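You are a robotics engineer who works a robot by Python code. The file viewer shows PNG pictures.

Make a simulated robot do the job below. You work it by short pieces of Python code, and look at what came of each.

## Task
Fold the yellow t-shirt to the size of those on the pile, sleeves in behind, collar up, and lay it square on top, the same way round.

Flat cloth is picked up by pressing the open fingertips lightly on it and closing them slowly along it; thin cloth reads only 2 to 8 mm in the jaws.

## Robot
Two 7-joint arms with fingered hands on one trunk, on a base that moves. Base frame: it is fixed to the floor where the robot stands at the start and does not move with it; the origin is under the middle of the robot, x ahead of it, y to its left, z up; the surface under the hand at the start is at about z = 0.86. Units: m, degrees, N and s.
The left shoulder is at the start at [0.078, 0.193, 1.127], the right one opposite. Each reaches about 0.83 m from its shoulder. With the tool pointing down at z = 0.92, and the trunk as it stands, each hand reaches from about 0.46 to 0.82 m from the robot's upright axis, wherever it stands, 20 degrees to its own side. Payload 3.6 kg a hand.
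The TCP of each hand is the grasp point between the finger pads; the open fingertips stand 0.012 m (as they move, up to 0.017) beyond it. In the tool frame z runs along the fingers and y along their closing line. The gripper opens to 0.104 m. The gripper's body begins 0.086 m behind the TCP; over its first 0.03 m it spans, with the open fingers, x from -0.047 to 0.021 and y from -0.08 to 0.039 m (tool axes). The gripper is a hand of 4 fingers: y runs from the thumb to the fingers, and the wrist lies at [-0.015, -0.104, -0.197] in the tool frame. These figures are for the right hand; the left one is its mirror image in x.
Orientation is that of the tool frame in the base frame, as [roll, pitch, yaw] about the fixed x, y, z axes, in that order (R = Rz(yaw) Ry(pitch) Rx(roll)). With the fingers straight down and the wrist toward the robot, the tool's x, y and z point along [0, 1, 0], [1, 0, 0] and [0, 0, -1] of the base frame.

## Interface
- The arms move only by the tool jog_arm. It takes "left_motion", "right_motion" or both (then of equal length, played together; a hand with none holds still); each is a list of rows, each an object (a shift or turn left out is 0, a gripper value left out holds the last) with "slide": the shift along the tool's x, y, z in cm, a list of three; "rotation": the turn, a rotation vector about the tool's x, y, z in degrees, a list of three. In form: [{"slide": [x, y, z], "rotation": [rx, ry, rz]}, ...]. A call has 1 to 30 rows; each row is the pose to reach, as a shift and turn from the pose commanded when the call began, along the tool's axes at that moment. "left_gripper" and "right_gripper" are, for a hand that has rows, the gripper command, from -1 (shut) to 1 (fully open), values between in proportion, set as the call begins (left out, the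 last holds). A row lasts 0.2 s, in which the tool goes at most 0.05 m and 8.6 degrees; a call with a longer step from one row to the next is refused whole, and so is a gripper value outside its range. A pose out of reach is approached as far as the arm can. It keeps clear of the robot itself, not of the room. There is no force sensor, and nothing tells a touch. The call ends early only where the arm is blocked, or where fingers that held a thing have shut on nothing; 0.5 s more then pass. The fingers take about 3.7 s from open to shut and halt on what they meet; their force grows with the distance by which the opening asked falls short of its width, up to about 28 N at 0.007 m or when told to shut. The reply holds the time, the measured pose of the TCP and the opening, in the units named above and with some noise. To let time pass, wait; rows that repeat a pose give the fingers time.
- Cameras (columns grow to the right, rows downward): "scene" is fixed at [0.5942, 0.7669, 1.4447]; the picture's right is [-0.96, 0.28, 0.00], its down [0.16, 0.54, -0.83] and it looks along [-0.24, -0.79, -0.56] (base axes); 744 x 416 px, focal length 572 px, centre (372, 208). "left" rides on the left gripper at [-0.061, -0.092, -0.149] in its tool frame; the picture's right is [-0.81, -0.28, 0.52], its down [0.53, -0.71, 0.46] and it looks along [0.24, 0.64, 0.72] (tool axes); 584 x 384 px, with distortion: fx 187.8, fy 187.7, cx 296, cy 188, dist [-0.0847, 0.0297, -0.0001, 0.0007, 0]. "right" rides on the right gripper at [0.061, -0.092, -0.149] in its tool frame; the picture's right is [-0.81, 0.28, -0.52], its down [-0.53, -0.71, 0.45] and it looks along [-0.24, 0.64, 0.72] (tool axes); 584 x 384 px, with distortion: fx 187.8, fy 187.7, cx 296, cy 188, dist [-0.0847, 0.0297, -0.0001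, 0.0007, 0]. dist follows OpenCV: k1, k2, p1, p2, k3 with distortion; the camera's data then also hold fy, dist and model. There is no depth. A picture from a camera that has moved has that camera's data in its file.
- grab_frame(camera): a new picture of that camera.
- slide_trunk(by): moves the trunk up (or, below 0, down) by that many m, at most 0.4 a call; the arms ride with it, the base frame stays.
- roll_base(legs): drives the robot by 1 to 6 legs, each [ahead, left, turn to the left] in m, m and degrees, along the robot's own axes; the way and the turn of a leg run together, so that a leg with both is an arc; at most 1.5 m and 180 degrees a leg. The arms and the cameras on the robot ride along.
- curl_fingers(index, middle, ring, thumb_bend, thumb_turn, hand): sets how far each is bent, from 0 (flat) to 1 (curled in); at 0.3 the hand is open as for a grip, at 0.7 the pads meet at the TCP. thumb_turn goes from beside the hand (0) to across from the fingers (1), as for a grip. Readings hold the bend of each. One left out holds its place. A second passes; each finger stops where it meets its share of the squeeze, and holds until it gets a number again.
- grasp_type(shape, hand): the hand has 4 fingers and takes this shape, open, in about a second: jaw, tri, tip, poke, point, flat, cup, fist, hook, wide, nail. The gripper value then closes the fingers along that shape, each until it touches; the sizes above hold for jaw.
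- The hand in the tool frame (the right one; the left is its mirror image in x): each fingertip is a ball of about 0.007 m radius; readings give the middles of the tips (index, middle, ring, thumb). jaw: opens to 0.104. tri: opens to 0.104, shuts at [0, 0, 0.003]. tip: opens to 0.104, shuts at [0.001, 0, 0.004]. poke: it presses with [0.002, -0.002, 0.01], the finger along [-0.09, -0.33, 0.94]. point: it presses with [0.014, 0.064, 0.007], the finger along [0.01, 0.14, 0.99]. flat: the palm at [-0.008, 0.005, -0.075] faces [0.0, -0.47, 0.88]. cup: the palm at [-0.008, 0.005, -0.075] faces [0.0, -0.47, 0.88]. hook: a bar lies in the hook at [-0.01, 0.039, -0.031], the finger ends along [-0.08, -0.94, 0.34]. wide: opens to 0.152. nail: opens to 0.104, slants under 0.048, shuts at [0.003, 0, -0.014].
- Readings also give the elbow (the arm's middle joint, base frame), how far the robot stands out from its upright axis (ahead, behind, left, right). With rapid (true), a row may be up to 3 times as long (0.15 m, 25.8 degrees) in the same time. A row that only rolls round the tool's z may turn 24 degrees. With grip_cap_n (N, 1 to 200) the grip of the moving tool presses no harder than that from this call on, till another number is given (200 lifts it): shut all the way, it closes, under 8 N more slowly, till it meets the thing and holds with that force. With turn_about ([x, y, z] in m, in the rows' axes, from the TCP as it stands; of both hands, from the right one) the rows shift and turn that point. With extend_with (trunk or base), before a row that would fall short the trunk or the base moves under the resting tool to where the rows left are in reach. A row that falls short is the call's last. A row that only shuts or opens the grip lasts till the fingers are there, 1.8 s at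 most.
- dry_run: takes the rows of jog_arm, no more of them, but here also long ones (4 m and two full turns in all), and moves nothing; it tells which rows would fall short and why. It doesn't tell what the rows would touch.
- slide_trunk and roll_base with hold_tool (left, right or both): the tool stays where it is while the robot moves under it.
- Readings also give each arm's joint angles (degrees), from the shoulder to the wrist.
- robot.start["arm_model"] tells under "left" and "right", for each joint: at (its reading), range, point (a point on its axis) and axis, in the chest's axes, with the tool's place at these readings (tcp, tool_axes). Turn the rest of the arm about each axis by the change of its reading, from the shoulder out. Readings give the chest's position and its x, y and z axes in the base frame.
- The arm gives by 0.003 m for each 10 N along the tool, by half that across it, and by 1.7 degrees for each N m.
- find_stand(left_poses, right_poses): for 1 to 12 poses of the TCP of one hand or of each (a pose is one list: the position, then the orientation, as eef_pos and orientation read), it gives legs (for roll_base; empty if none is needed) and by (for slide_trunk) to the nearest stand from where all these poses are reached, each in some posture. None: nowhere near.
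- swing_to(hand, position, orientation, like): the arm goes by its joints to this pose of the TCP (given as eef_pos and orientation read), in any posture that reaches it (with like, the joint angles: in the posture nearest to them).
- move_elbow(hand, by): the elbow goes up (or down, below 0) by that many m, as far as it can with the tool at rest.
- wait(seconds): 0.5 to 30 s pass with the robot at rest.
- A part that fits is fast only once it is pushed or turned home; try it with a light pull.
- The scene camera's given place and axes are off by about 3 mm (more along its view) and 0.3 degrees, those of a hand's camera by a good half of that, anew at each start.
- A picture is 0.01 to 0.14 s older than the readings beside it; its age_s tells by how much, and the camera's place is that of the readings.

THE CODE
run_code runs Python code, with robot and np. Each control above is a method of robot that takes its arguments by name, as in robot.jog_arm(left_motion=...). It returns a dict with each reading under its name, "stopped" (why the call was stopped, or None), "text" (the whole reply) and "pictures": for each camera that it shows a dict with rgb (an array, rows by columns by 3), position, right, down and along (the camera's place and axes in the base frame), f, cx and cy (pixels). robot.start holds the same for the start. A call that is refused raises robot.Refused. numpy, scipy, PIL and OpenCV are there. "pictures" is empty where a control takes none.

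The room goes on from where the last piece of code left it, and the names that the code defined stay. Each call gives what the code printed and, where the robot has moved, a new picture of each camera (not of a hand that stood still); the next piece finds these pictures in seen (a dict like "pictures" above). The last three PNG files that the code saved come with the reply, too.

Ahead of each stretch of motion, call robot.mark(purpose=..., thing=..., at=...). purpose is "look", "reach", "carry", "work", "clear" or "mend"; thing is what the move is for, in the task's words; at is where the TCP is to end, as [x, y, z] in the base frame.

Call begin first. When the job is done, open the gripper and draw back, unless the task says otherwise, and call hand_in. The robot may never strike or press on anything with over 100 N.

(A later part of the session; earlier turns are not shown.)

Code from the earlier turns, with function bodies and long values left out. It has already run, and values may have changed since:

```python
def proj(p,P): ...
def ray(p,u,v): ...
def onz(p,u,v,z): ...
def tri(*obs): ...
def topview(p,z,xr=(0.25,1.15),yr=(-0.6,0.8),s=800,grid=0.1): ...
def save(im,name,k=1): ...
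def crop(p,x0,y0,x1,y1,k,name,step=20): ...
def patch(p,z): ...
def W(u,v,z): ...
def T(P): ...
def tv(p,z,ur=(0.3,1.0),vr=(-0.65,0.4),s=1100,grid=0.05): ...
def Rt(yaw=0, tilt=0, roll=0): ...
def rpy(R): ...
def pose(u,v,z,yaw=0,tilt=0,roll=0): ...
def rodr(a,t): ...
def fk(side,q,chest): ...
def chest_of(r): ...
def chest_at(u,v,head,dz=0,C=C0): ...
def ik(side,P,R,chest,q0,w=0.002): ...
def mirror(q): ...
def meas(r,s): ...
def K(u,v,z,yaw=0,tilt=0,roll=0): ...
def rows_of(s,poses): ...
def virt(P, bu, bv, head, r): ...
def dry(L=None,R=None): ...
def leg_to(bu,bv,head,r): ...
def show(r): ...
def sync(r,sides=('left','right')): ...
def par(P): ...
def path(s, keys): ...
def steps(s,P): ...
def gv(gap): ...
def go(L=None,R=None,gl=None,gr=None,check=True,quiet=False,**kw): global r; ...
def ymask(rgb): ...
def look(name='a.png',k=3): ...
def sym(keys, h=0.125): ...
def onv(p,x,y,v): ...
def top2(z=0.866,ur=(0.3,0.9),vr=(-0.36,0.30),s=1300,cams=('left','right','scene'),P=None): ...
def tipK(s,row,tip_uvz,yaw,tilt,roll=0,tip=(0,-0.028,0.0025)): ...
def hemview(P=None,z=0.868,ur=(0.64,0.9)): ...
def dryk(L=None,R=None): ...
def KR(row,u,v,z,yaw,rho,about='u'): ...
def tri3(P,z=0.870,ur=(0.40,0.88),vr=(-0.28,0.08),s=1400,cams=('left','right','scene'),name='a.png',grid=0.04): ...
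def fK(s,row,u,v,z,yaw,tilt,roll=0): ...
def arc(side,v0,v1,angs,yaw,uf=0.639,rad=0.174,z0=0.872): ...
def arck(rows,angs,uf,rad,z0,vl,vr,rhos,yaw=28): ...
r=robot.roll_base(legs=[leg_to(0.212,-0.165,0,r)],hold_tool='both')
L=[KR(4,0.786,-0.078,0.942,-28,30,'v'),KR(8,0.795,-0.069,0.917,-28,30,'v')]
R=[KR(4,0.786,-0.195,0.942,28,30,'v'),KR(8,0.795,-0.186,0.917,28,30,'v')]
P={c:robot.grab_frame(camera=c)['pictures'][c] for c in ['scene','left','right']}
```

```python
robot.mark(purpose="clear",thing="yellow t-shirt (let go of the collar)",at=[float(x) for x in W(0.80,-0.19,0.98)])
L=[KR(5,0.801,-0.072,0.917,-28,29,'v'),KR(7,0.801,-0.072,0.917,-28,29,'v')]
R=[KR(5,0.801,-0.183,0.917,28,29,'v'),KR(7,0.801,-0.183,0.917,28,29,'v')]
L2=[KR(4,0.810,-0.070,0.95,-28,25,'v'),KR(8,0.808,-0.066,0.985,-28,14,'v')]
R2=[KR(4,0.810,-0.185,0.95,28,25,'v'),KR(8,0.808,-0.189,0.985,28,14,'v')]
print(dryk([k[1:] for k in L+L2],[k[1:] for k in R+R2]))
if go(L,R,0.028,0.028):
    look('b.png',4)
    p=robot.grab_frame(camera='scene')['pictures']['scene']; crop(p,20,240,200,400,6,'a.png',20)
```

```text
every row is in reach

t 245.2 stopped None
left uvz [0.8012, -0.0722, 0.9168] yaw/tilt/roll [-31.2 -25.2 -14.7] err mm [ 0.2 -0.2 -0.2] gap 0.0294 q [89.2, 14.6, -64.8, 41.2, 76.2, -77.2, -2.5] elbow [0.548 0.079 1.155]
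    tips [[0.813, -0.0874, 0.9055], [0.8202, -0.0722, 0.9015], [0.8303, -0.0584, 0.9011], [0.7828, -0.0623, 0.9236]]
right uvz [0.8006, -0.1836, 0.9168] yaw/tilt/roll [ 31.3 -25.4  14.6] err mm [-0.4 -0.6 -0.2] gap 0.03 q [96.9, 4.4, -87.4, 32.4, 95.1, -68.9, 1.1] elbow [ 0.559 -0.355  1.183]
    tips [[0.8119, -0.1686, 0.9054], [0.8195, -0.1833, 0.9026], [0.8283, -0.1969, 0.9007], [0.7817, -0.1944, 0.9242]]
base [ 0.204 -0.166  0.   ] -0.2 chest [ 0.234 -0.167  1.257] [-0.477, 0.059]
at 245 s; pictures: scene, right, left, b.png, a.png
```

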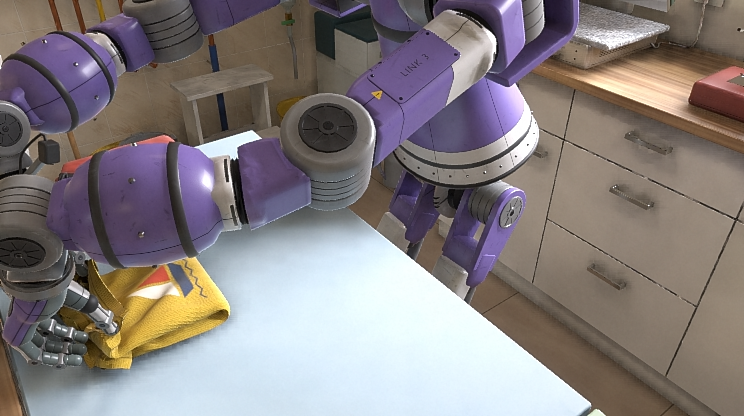

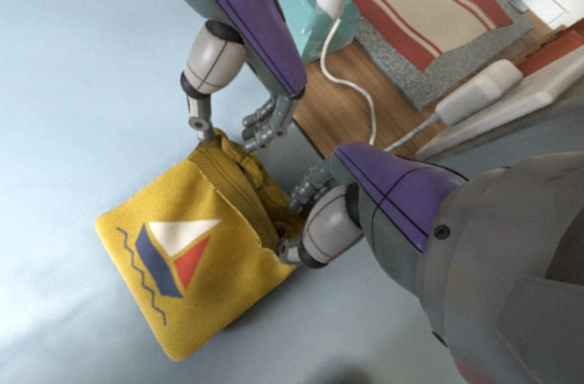

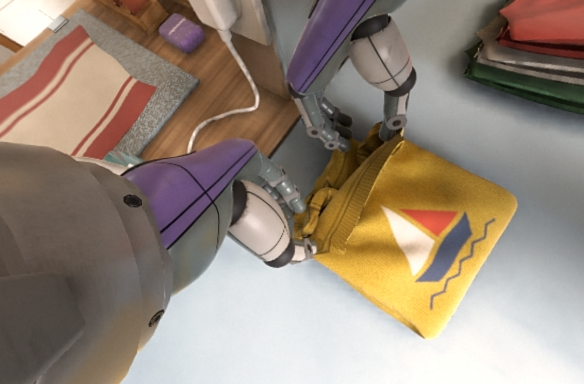

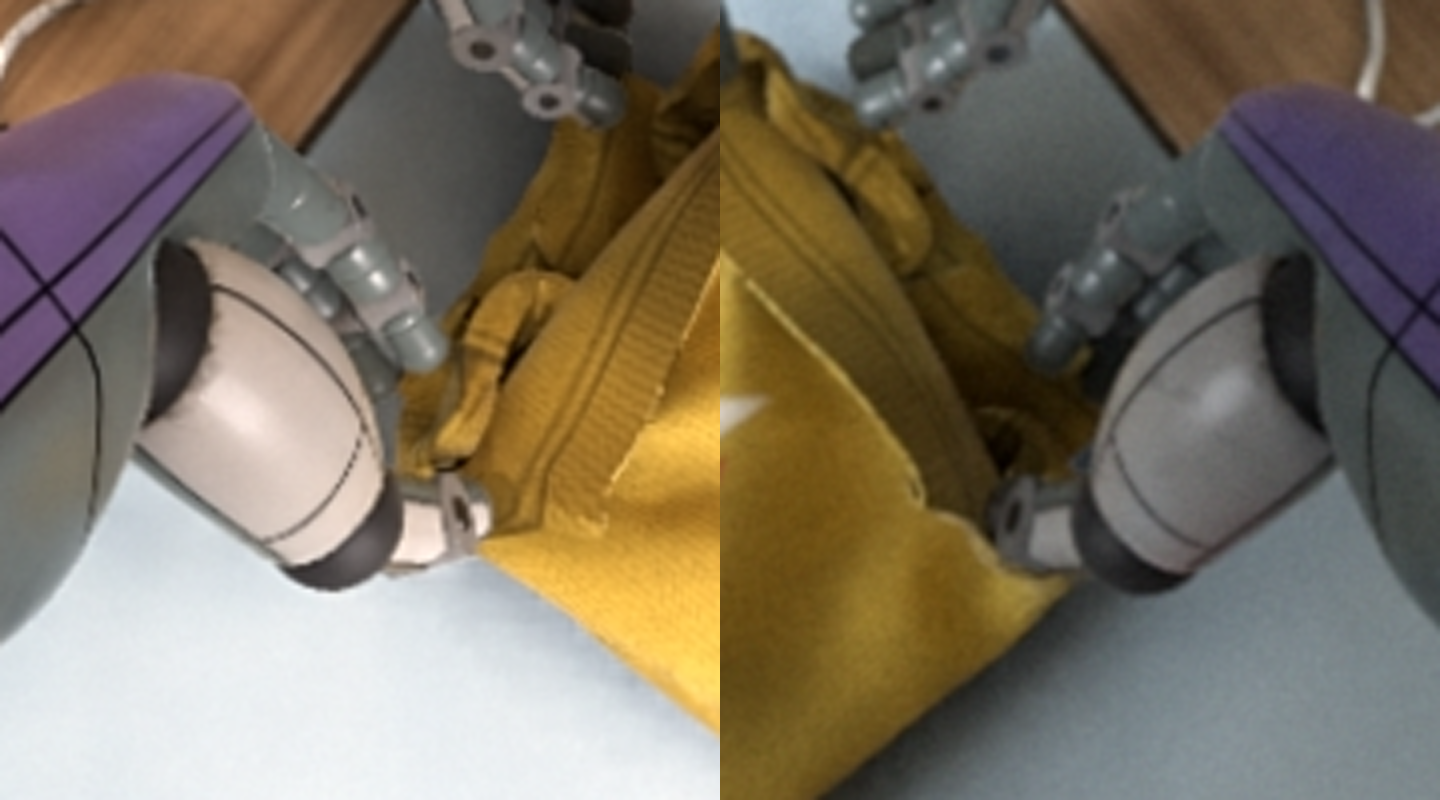

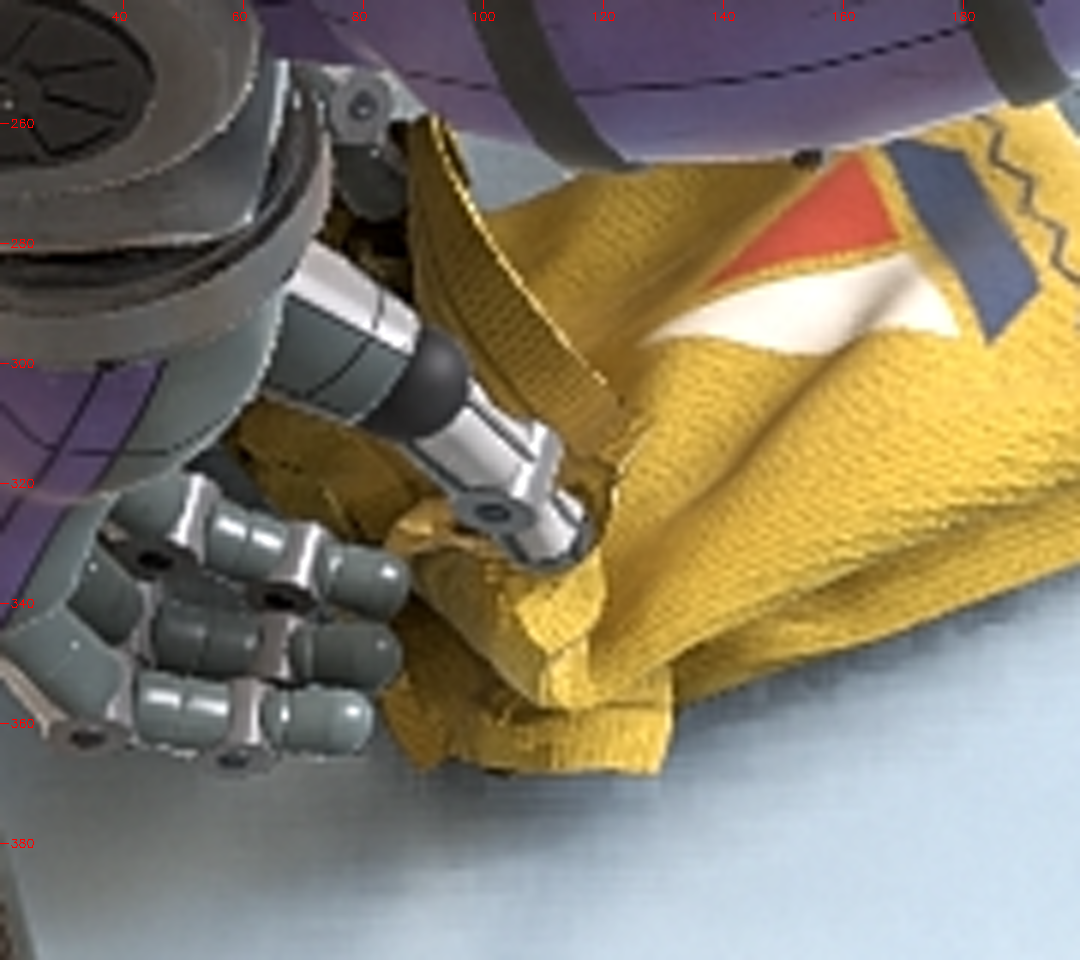

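```python
L2=[KR(4,0.810,-0.068,0.95,-28,26,'v'),KR(8,0.798,-0.062,0.985,-28,13,'v'),KR(13,0.755,-0.062,0.985,-28,-8,'v')]
R2=[KR(4,0.810,-0.187,0.95,28,26,'v'),KR(8,0.798,-0.193,0.985,28,13,'v'),KR(13,0.755,-0.193,0.985,28,-8,'v')]
go(L2,R2)
P={c:robot.grab_frame(camera=c)['pictures'][c] for c in ['scene','left','right']}
crop(P['scene'],20,200,270,400,6,'a.png',20)
look('b.png',4)
tri3(P,z=0.89,ur=(0.56,0.90),vr=(-0.28,0.02),s=1700,name='c.png')
```

```text
t 248.4 stopped None
left uvz [0.755, -0.0619, 0.9854] yaw/tilt/roll [-28.3   7.1   3.6] err mm [-0.   0.1  0.4] gap 0.0294 q [79.1, 45.1, -66.4, 108.0, 44.5, -60.8, 33.3] elbow [0.466 0.228 1.142]
    tips [[0.7712, -0.0771, 0.9835], [0.7794, -0.0619, 0.9846], [0.7877, -0.0482, 0.9903], [0.7363, -0.0519, 0.9798]]
right uvz [0.7541, -0.193, 0.9855] yaw/tilt/roll [28.3  7.1 -3.8] err mm [-0.9 -0.   0.5] gap 0.03 q [103.4, 34.8, -97.8, 105.0, 43.3, -54.1, 57.7] elbow [ 0.522 -0.514  1.22 ]
    tips [[0.77, -0.178, 0.9832], [0.7777, -0.1927, 0.9856], [0.7859, -0.2063, 0.9894], [0.7345, -0.2039, 0.98]]
base [ 0.204 -0.166  0.   ] -0.2 chest [ 0.234 -0.167  1.258] [-0.477, 0.059]
at 248 s; pictures: scene, right, left, a.png, b.png, c.png
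```

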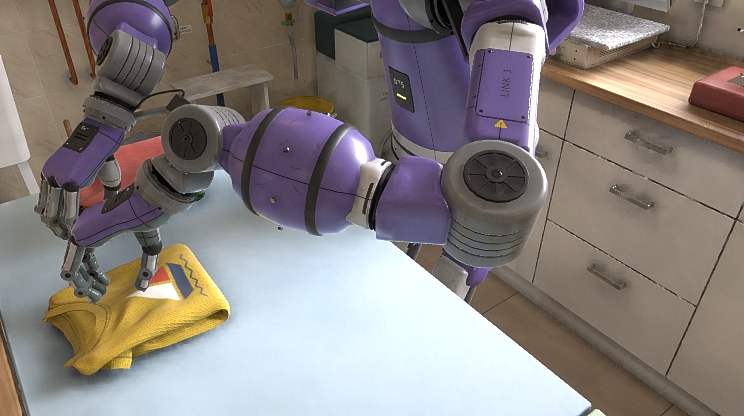

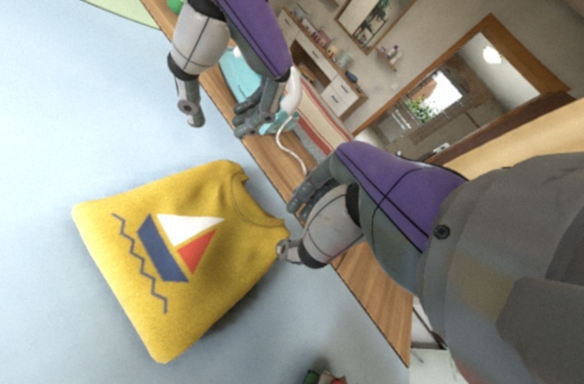

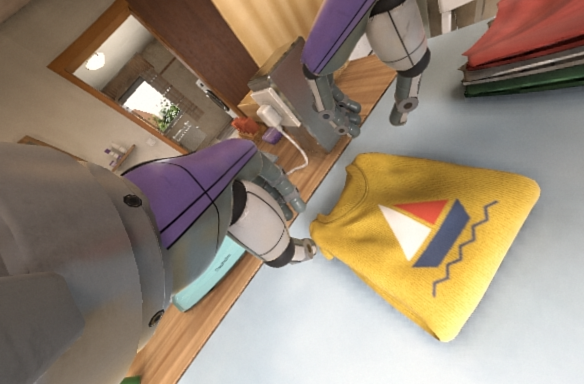

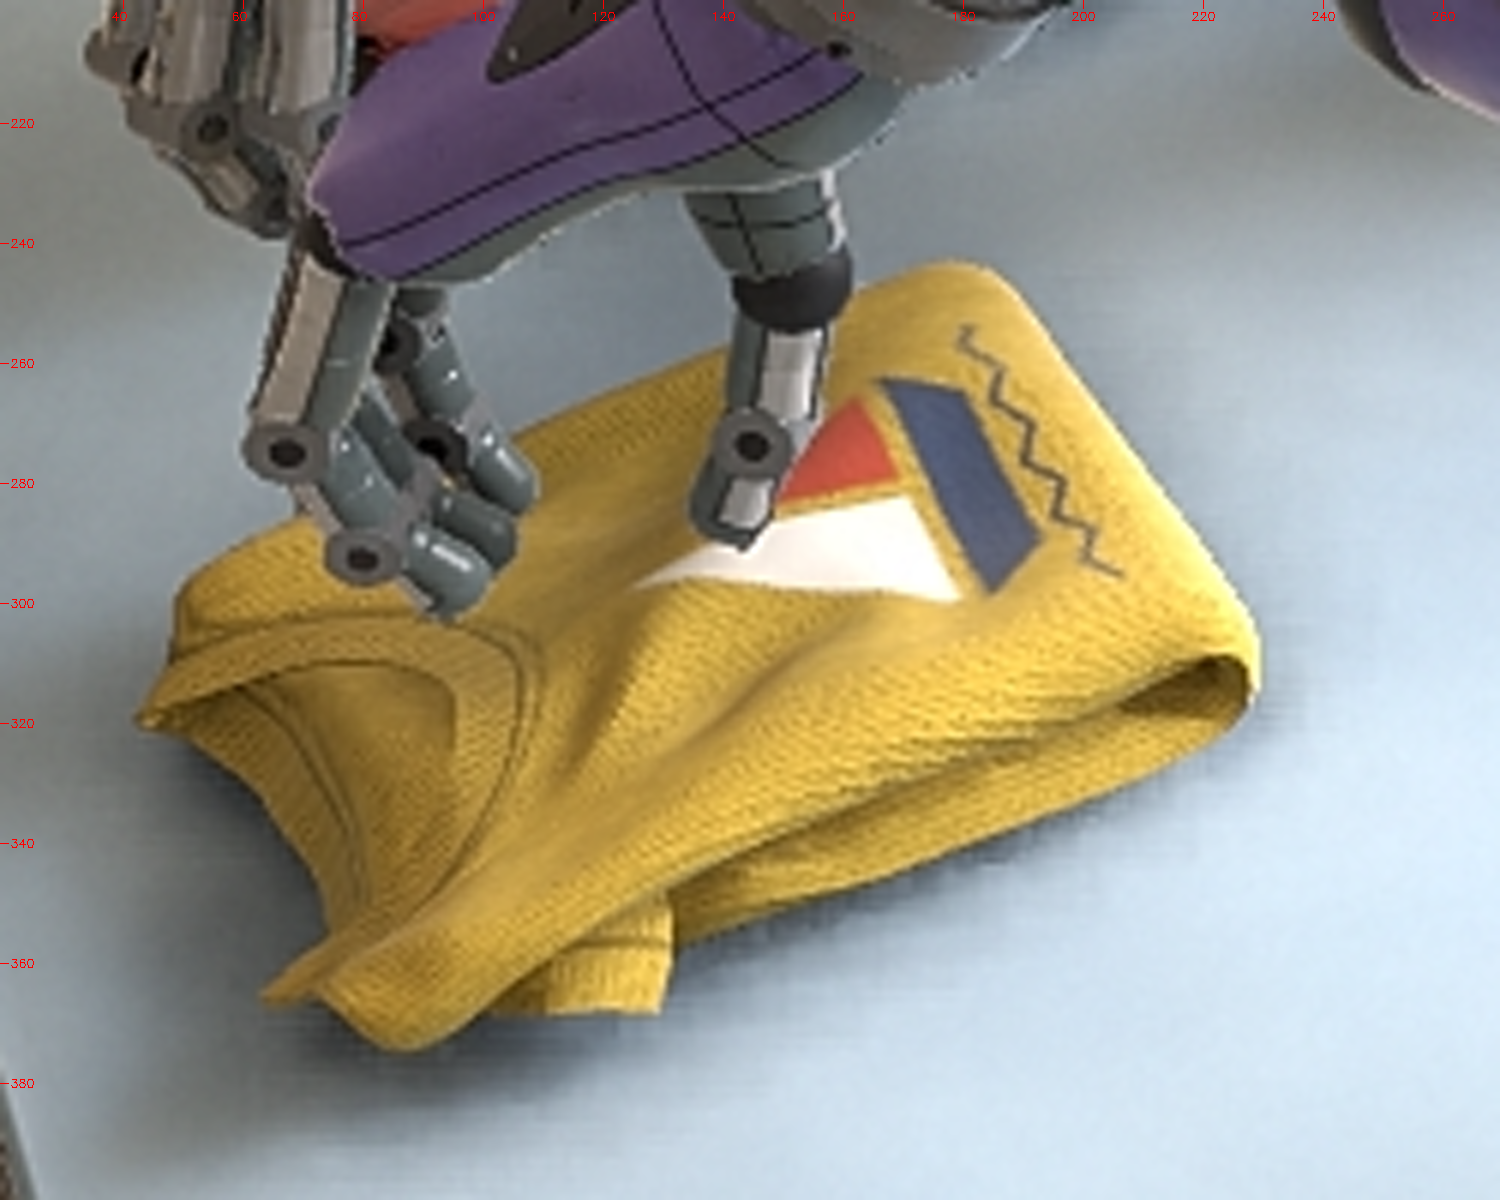

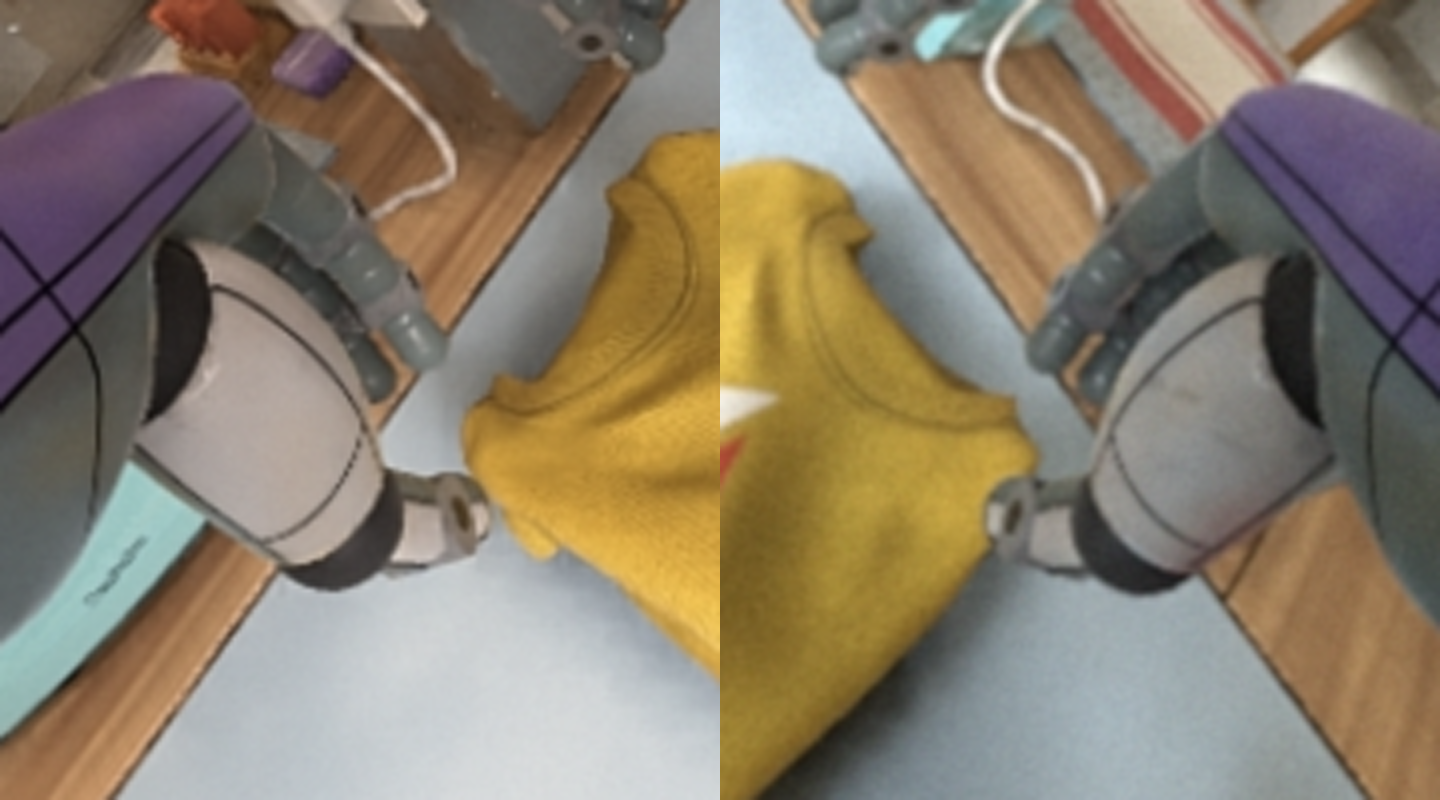

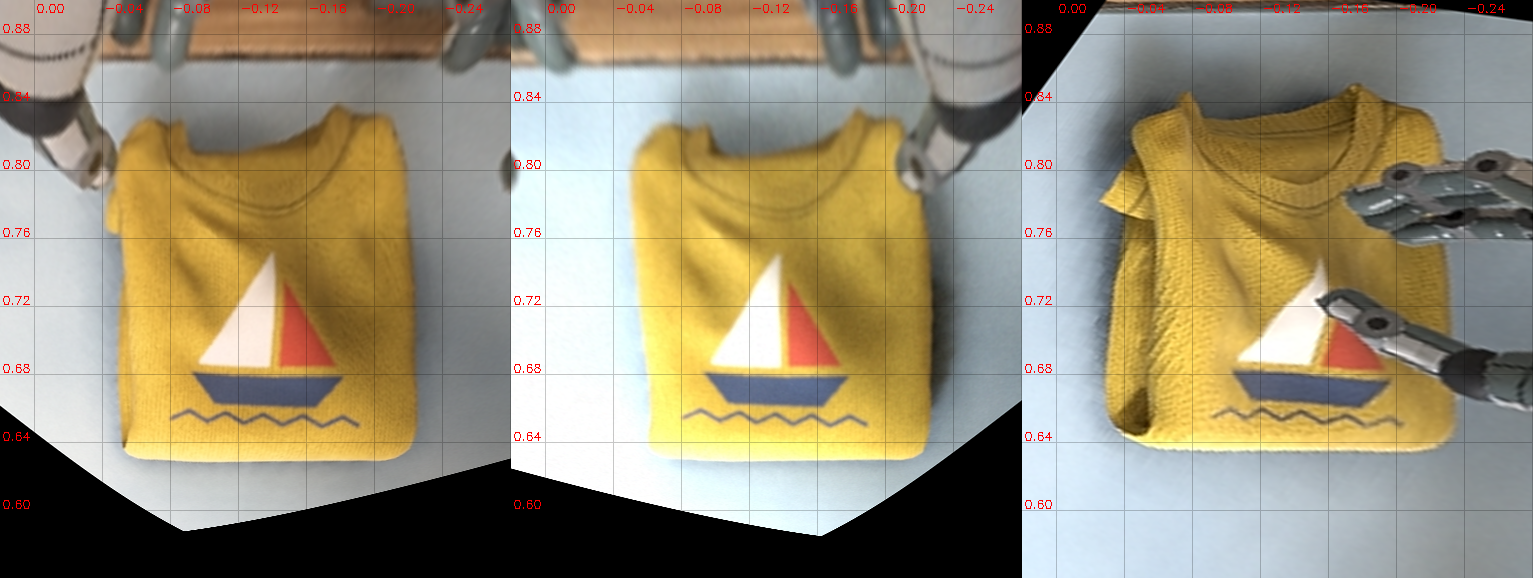

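```python
S,Lc,Rc=P['scene'],P['left'],P['right']
crop(Lc,295,135,555,355,5,'a.png',10)
crop(Rc,60,145,320,375,5,'b.png',10)
crop(S,30,230,250,390,6,'c.png',10)
```

```text
at 248 s; pictures: a.png, b.png, c.png
```

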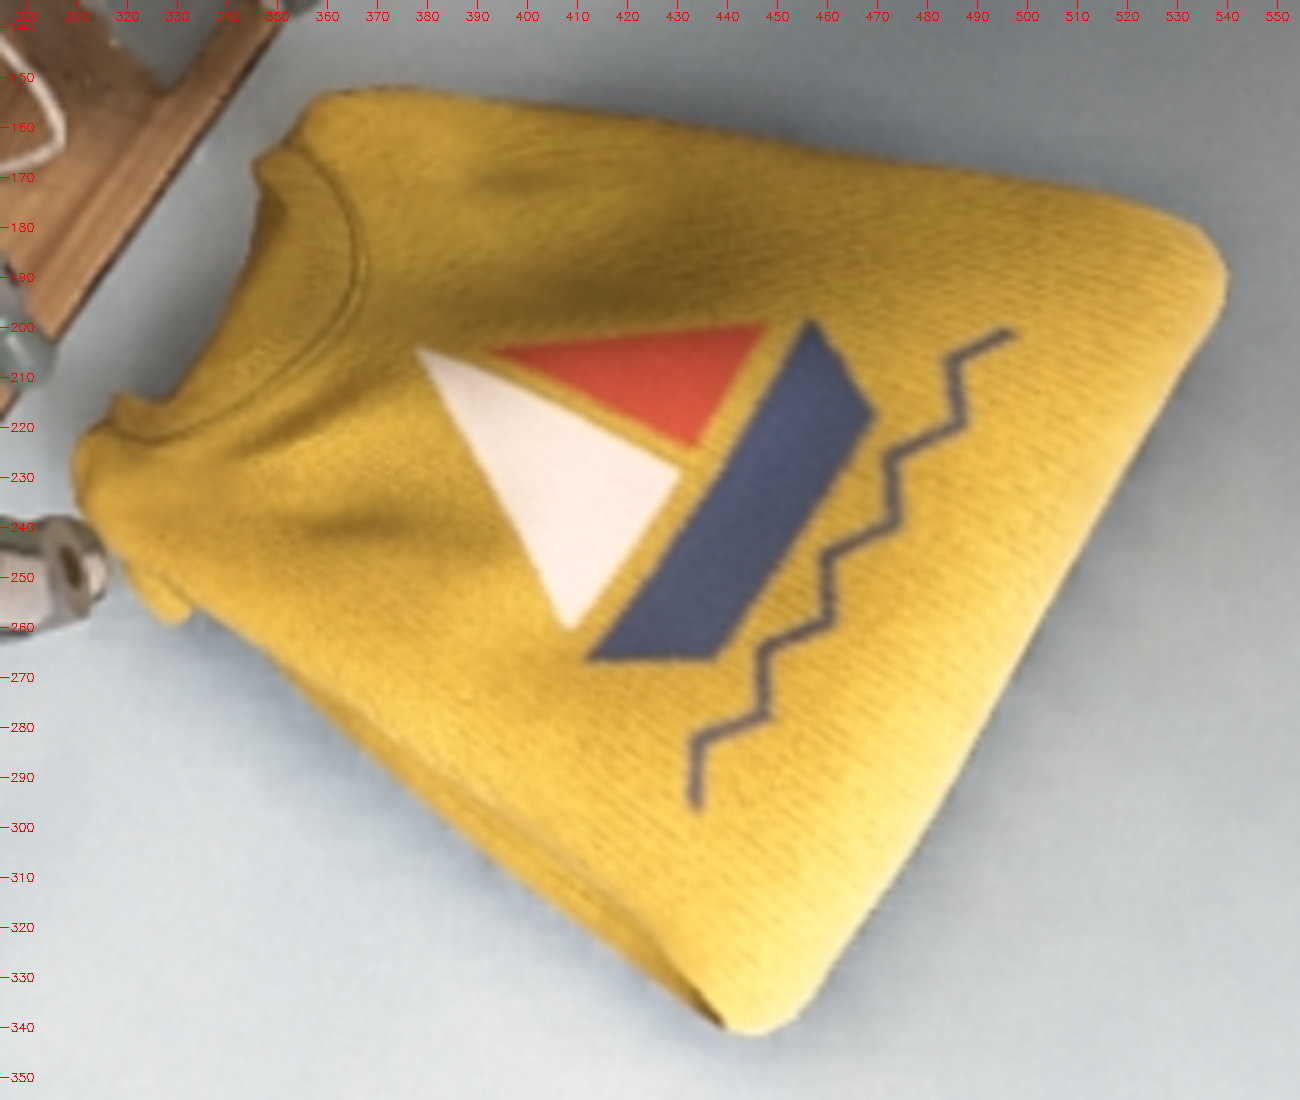

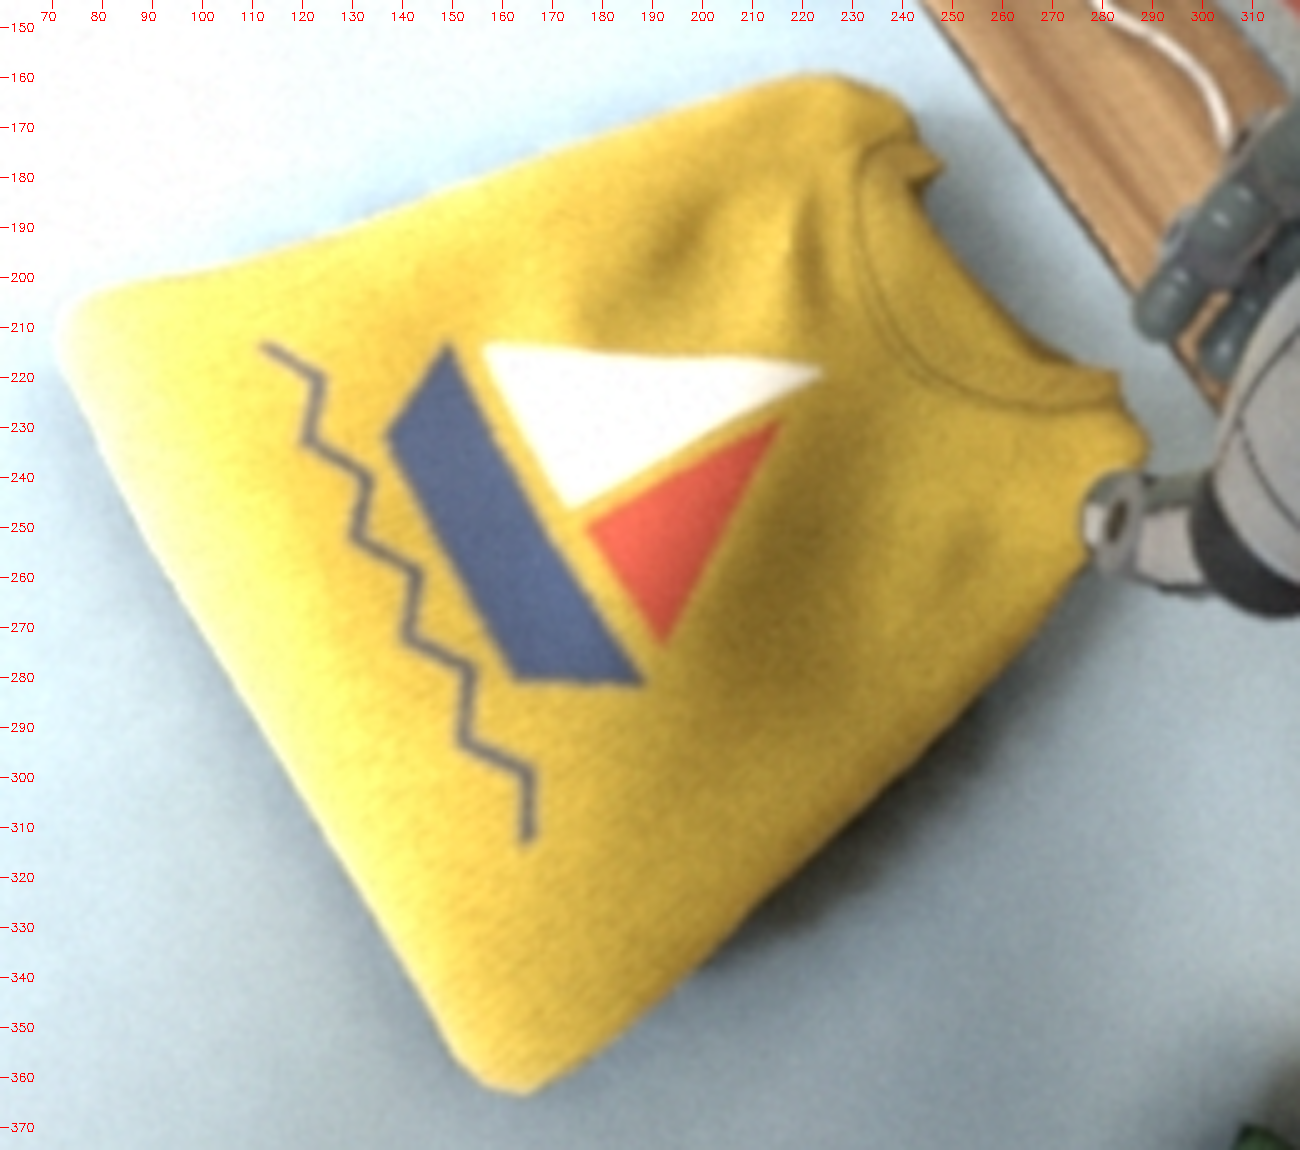

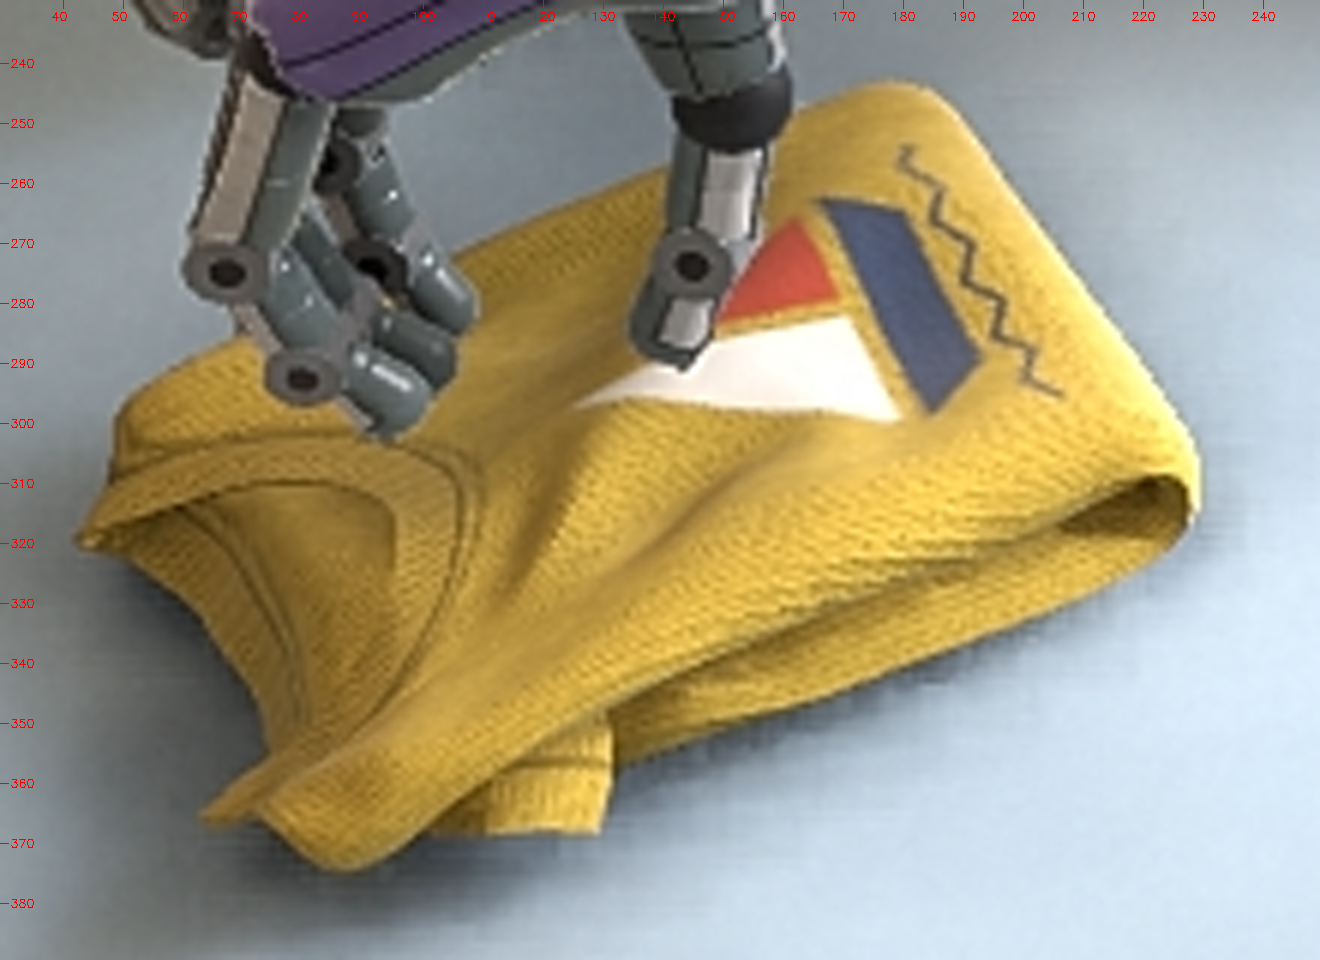

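```python
def t3(name,*obs):
    X,e=tri(*obs); print(name,np.round(T(X),4),np.round(e,4)); return T(X)
t3('sail top',(Lc,377.5,204),(Rc,224.5,219),(S,125,297.5))
t3('sail L',(Lc,408.5,261),(Rc,156,213.5),(S,180,300))
t3('hull TL',(Lc,411.5,267),(Rc,149,213),(S,184.5,298.7))
t3('hull TR',(Lc,456.5,198),(Rc,189,282),(S,165,262.5))
t3('wave L',(Lc,433.7,296.5),(Rc,112,213.5),(S,206.5,295.5))
t3('wave R',(Lc,498,201.5),(Rc,165,313.5),(S,181.5,253.5))
t3('tip L',(Lc,318.5,213),(Rc,248.5,178),(S,63,365.5))
t3('tip R',(Lc,345,167.5),(Rc,283,219),(S,42,319.5))
t3('hem flap',(Lc,329,260),(S,129.5,368))
t3('neck',(Lc,355,206),(Rc,243,217),(S,107,313))
for nm,p,xy in [('fold L',Lc,(445,342)),('fold L2',Lc,(455,338)),('fold mid',Lc,(500,260)),('fold R',Lc,(540,192)),('fold R',Rc,(150,355)),('fold mid',Rc,(110,287)),('fold L',Rc,(71,215))]:
    print(nm,[np.round(T(onz(p,*xy,z)),4).tolist() for z in (0.875,0.885)])
print([np.round(T(onz(S,229.5,310,z)),4).tolist() for z in (0.875,0.885)])
```

```text
sail top [ 0.748 -0.14   0.9  ] [0.002 0.002 0.003]
sail L [ 0.687 -0.098  0.894] [0.002 0.002 0.003]
hull TL [ 0.681 -0.095  0.896] [0.003 0.002 0.003]
hull TR [ 0.678 -0.179  0.901] [0.003 0.001 0.004]
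wave L [ 0.654 -0.082  0.896] [0.003 0.002 0.003]
wave R [ 0.65  -0.189  0.899] [0.003 0.001 0.003]
tip L [ 0.844 -0.09   0.874] [0.002 0.003 0.004]
tip R [ 0.849 -0.184  0.88 ] [0.002 0.003 0.005]
hem flap [ 0.778 -0.041  0.872] [0.003 0.003]
neck [ 0.78  -0.137  0.887] [0.012 0.01  0.004]
fold L [[0.6339, -0.0531, 0.875], [0.6336, -0.0538, 0.885]]
fold L2 [[0.6302, -0.0612, 0.875], [0.63, -0.0616, 0.885]]
fold mid [[0.63, -0.1419, 0.875], [0.6298, -0.1389, 0.885]]
fold R [[0.6302, -0.2184, 0.875], [0.6301, -0.2124, 0.885]]
fold R [[0.63, -0.2105, 0.875], [0.6298, -0.2093, 0.885]]
fold mid [[0.6297, -0.1413, 0.875], [0.6295, -0.143, 0.885]]
fold L [[0.6313, -0.063, 0.875], [0.631, -0.0679, 0.885]]
[[0.6361, -0.0618, 0.875], [0.6392, -0.0515, 0.885]]
at 248 s; pictures: none, as the robot has not moved
```

```python
robot.mark(purpose="reach",thing="folded yellow t-shirt (its fold end)",at=[float(x) for x in W(0.638,-0.19,0.885)])
r=robot.roll_base(legs=[leg_to(0.08,-0.160,0,r)]); sync(r); show(r)
for yaw in (10,14,18):
  for tilt in (46,):
    print(yaw,tilt,dryk([(0.62,-0.083,0.93,-yaw,tilt),(0.638,-0.083,0.885,-yaw,tilt),(0.68,-0.083,1.05,-yaw,tilt),(0.74,-0.083,1.15,-yaw,tilt),(0.55,-0.083,0.935,-yaw,tilt+6)],
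                        [(0.62,-0.191,0.93,yaw,tilt),(0.638,-0.191,0.885,yaw,tilt),(0.68,-0.191,1.05,yaw,tilt),(0.74,-0.191,1.15,yaw,tilt),(0.55,-0.191,0.935,yaw,tilt+6)]))
P={c:robot.grab_frame(camera=c)['pictures'][c] for c in ['scene','left','right']}
tri3(P,z=0.885,ur=(0.56,0.90),vr=(-0.28,0.02),s=1700,name='c.png')
crop(P['scene'],30,230,250,390,6,'a.png',10)
```

```text
t 250.2 stopped None
left uvz [0.6301, -0.0543, 0.9851] yaw/tilt/roll [-28.2   7.    3.5] err mm [0. 0. 0.] gap 0.0294 q [79.1, 45.1, -66.4, 108.1, 44.6, -60.9, 33.3] elbow [0.34  0.235 1.142]
    tips [[0.6463, -0.0696, 0.9831], [0.6546, -0.0544, 0.9842], [0.6629, -0.0406, 0.99], [0.6114, -0.0444, 0.9796]]
right uvz [0.6307, -0.1855, 0.985] yaw/tilt/roll [28.4  6.9 -3.7] err mm [0. 0. 0.] gap 0.03 q [103.4, 34.7, -97.8, 104.7, 43.6, -54.0, 57.4] elbow [ 0.399 -0.506  1.22 ]
    tips [[0.6465, -0.1704, 0.9826], [0.6543, -0.1851, 0.985], [0.6625, -0.1987, 0.9888], [0.6111, -0.1964, 0.9796]]
base [ 0.086 -0.162  0.   ] -0.2 chest [ 0.109 -0.16   1.258] [-0.477, 0.059]
10 46 every row is in reach

14 46 every row is in reach

18 46 every row is in reach
at 250 s; pictures: scene, right, left, c.png, a.png
```

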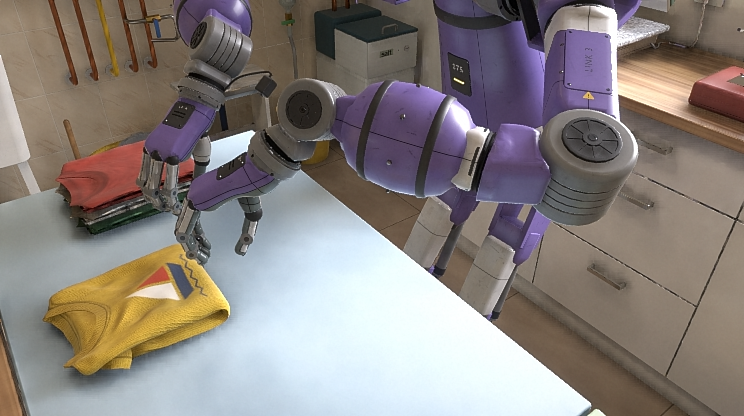

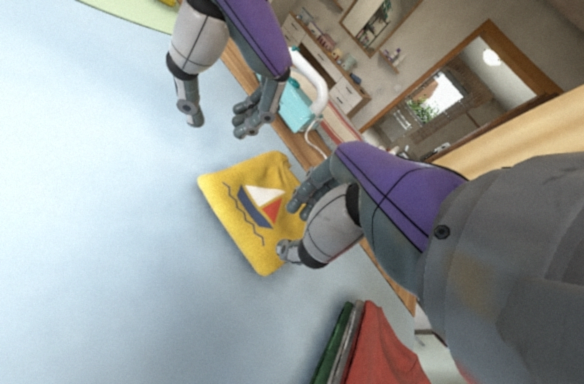

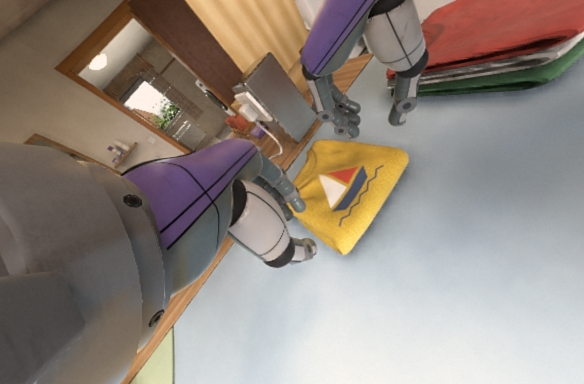

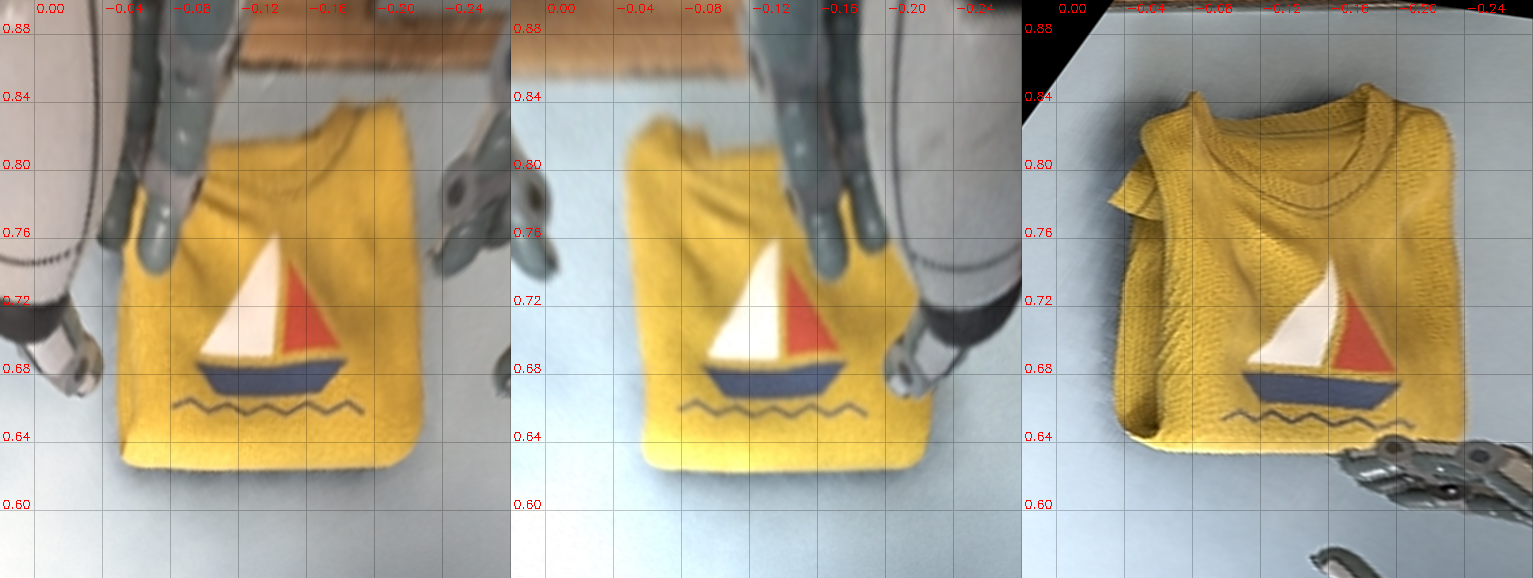

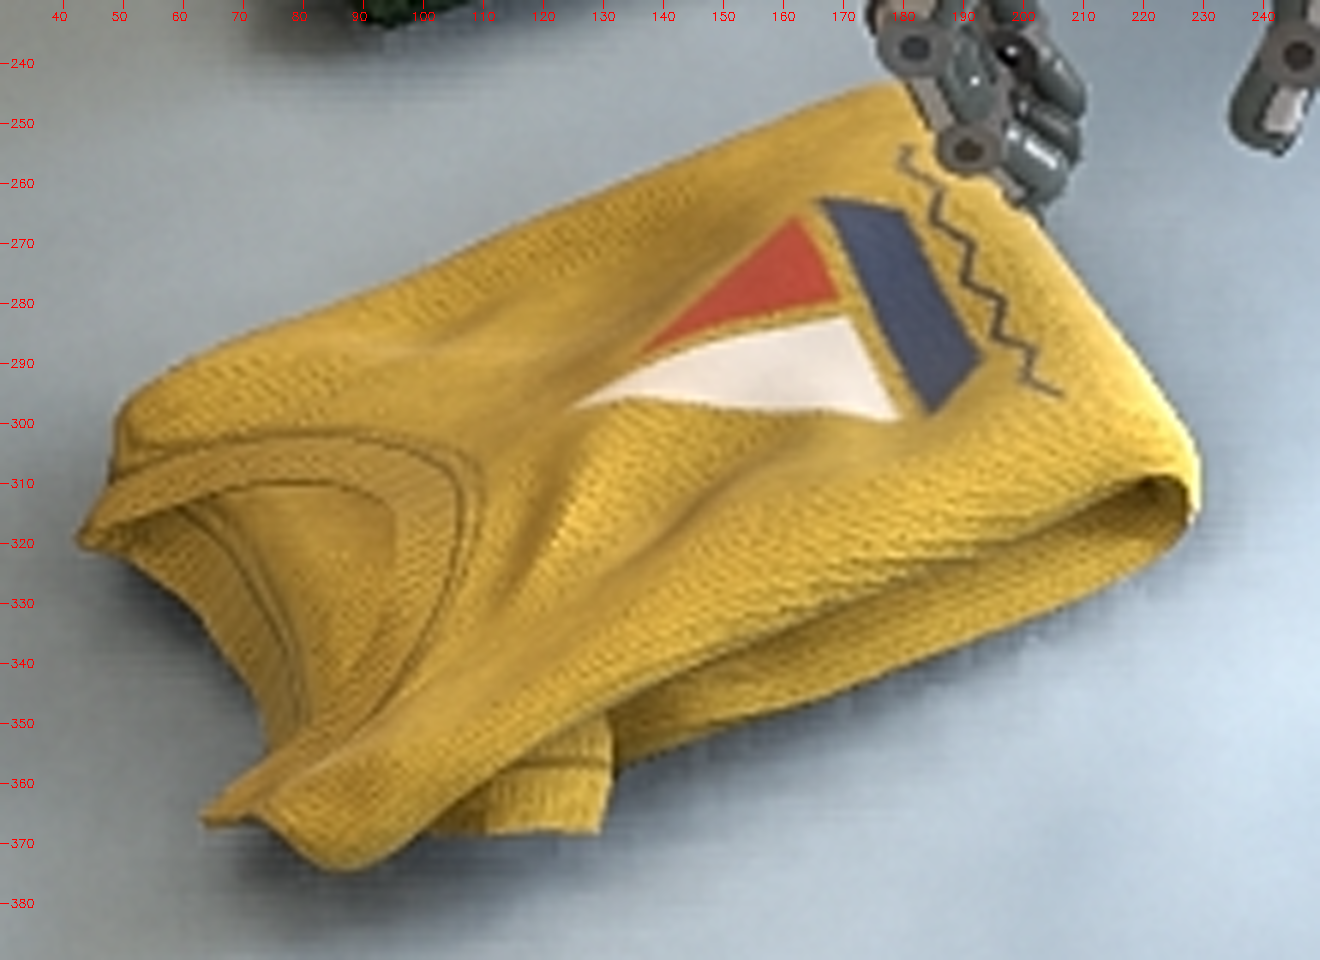

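```python
TT=(0,-0.021,0.0025)
vL,vR=-0.0805,-0.1935   # thumb tips
def th(row,u,z,yaw=13,tilt=48,dv=0):
    return tipK('left',row,(u,vL+dv,z),-yaw,tilt,0,tip=TT),tipK('right',row,(u,vR+dv,z),yaw,tilt,0,tip=TT)
ks=[th(8,0.600,0.925,17,35,0.004),th(14,0.607,0.880)]
L=[k[0] for k in ks]; R=[k[1] for k in ks]
print(np.round(L,3),steps('left',path('left',L)))
go(L,R,0.026,0.026)
P={c:robot.grab_frame(camera=c)['pictures'][c] for c in ['scene','left','right']}
crop(P['scene'],140,180,420,360,5,'a.png',20)
look('b.png',4)
```

```text
[[  8.      0.615  -0.081   0.939 -17.     35.      0.   ]
 [ 14.      0.619  -0.083   0.897 -13.     48.      0.   ]] (np.float64(0.009), 5.0)
t 253.6 stopped None
left uvz [0.6181, -0.0829, 0.8977] yaw/tilt/roll [-13.   48.1  -0. ] err mm [-0.8  0.4  0.4] gap 0.0282 q [32.2, 32.8, -48.7, 103.8, -53.8, -35.0, 87.4] elbow [0.207 0.183 0.99 ]
    tips [[0.6328, -0.0921, 0.9098], [0.6363, -0.0762, 0.9101], [0.6381, -0.0592, 0.9126], [0.6063, -0.0802, 0.8808]]
right uvz [0.6176, -0.1905, 0.8975] yaw/tilt/roll [13.2 48.2 -0.2] err mm [-1.2  0.3  0.2] gap 0.0237 q [64.7, 34.8, -93.1, 101.6, -47.7, -61.9, 108.1] elbow [ 0.321 -0.507  1.06 ]
    tips [[0.6326, -0.1808, 0.9097], [0.6358, -0.1974, 0.909], [0.6384, -0.2131, 0.9135], [0.6065, -0.1936, 0.8794]]
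base [ 0.086 -0.162  0.   ] -0.2 chest [ 0.108 -0.161  1.259] [-0.477, 0.059]
at 254 s; pictures: scene, right, left, a.png, b.png
```

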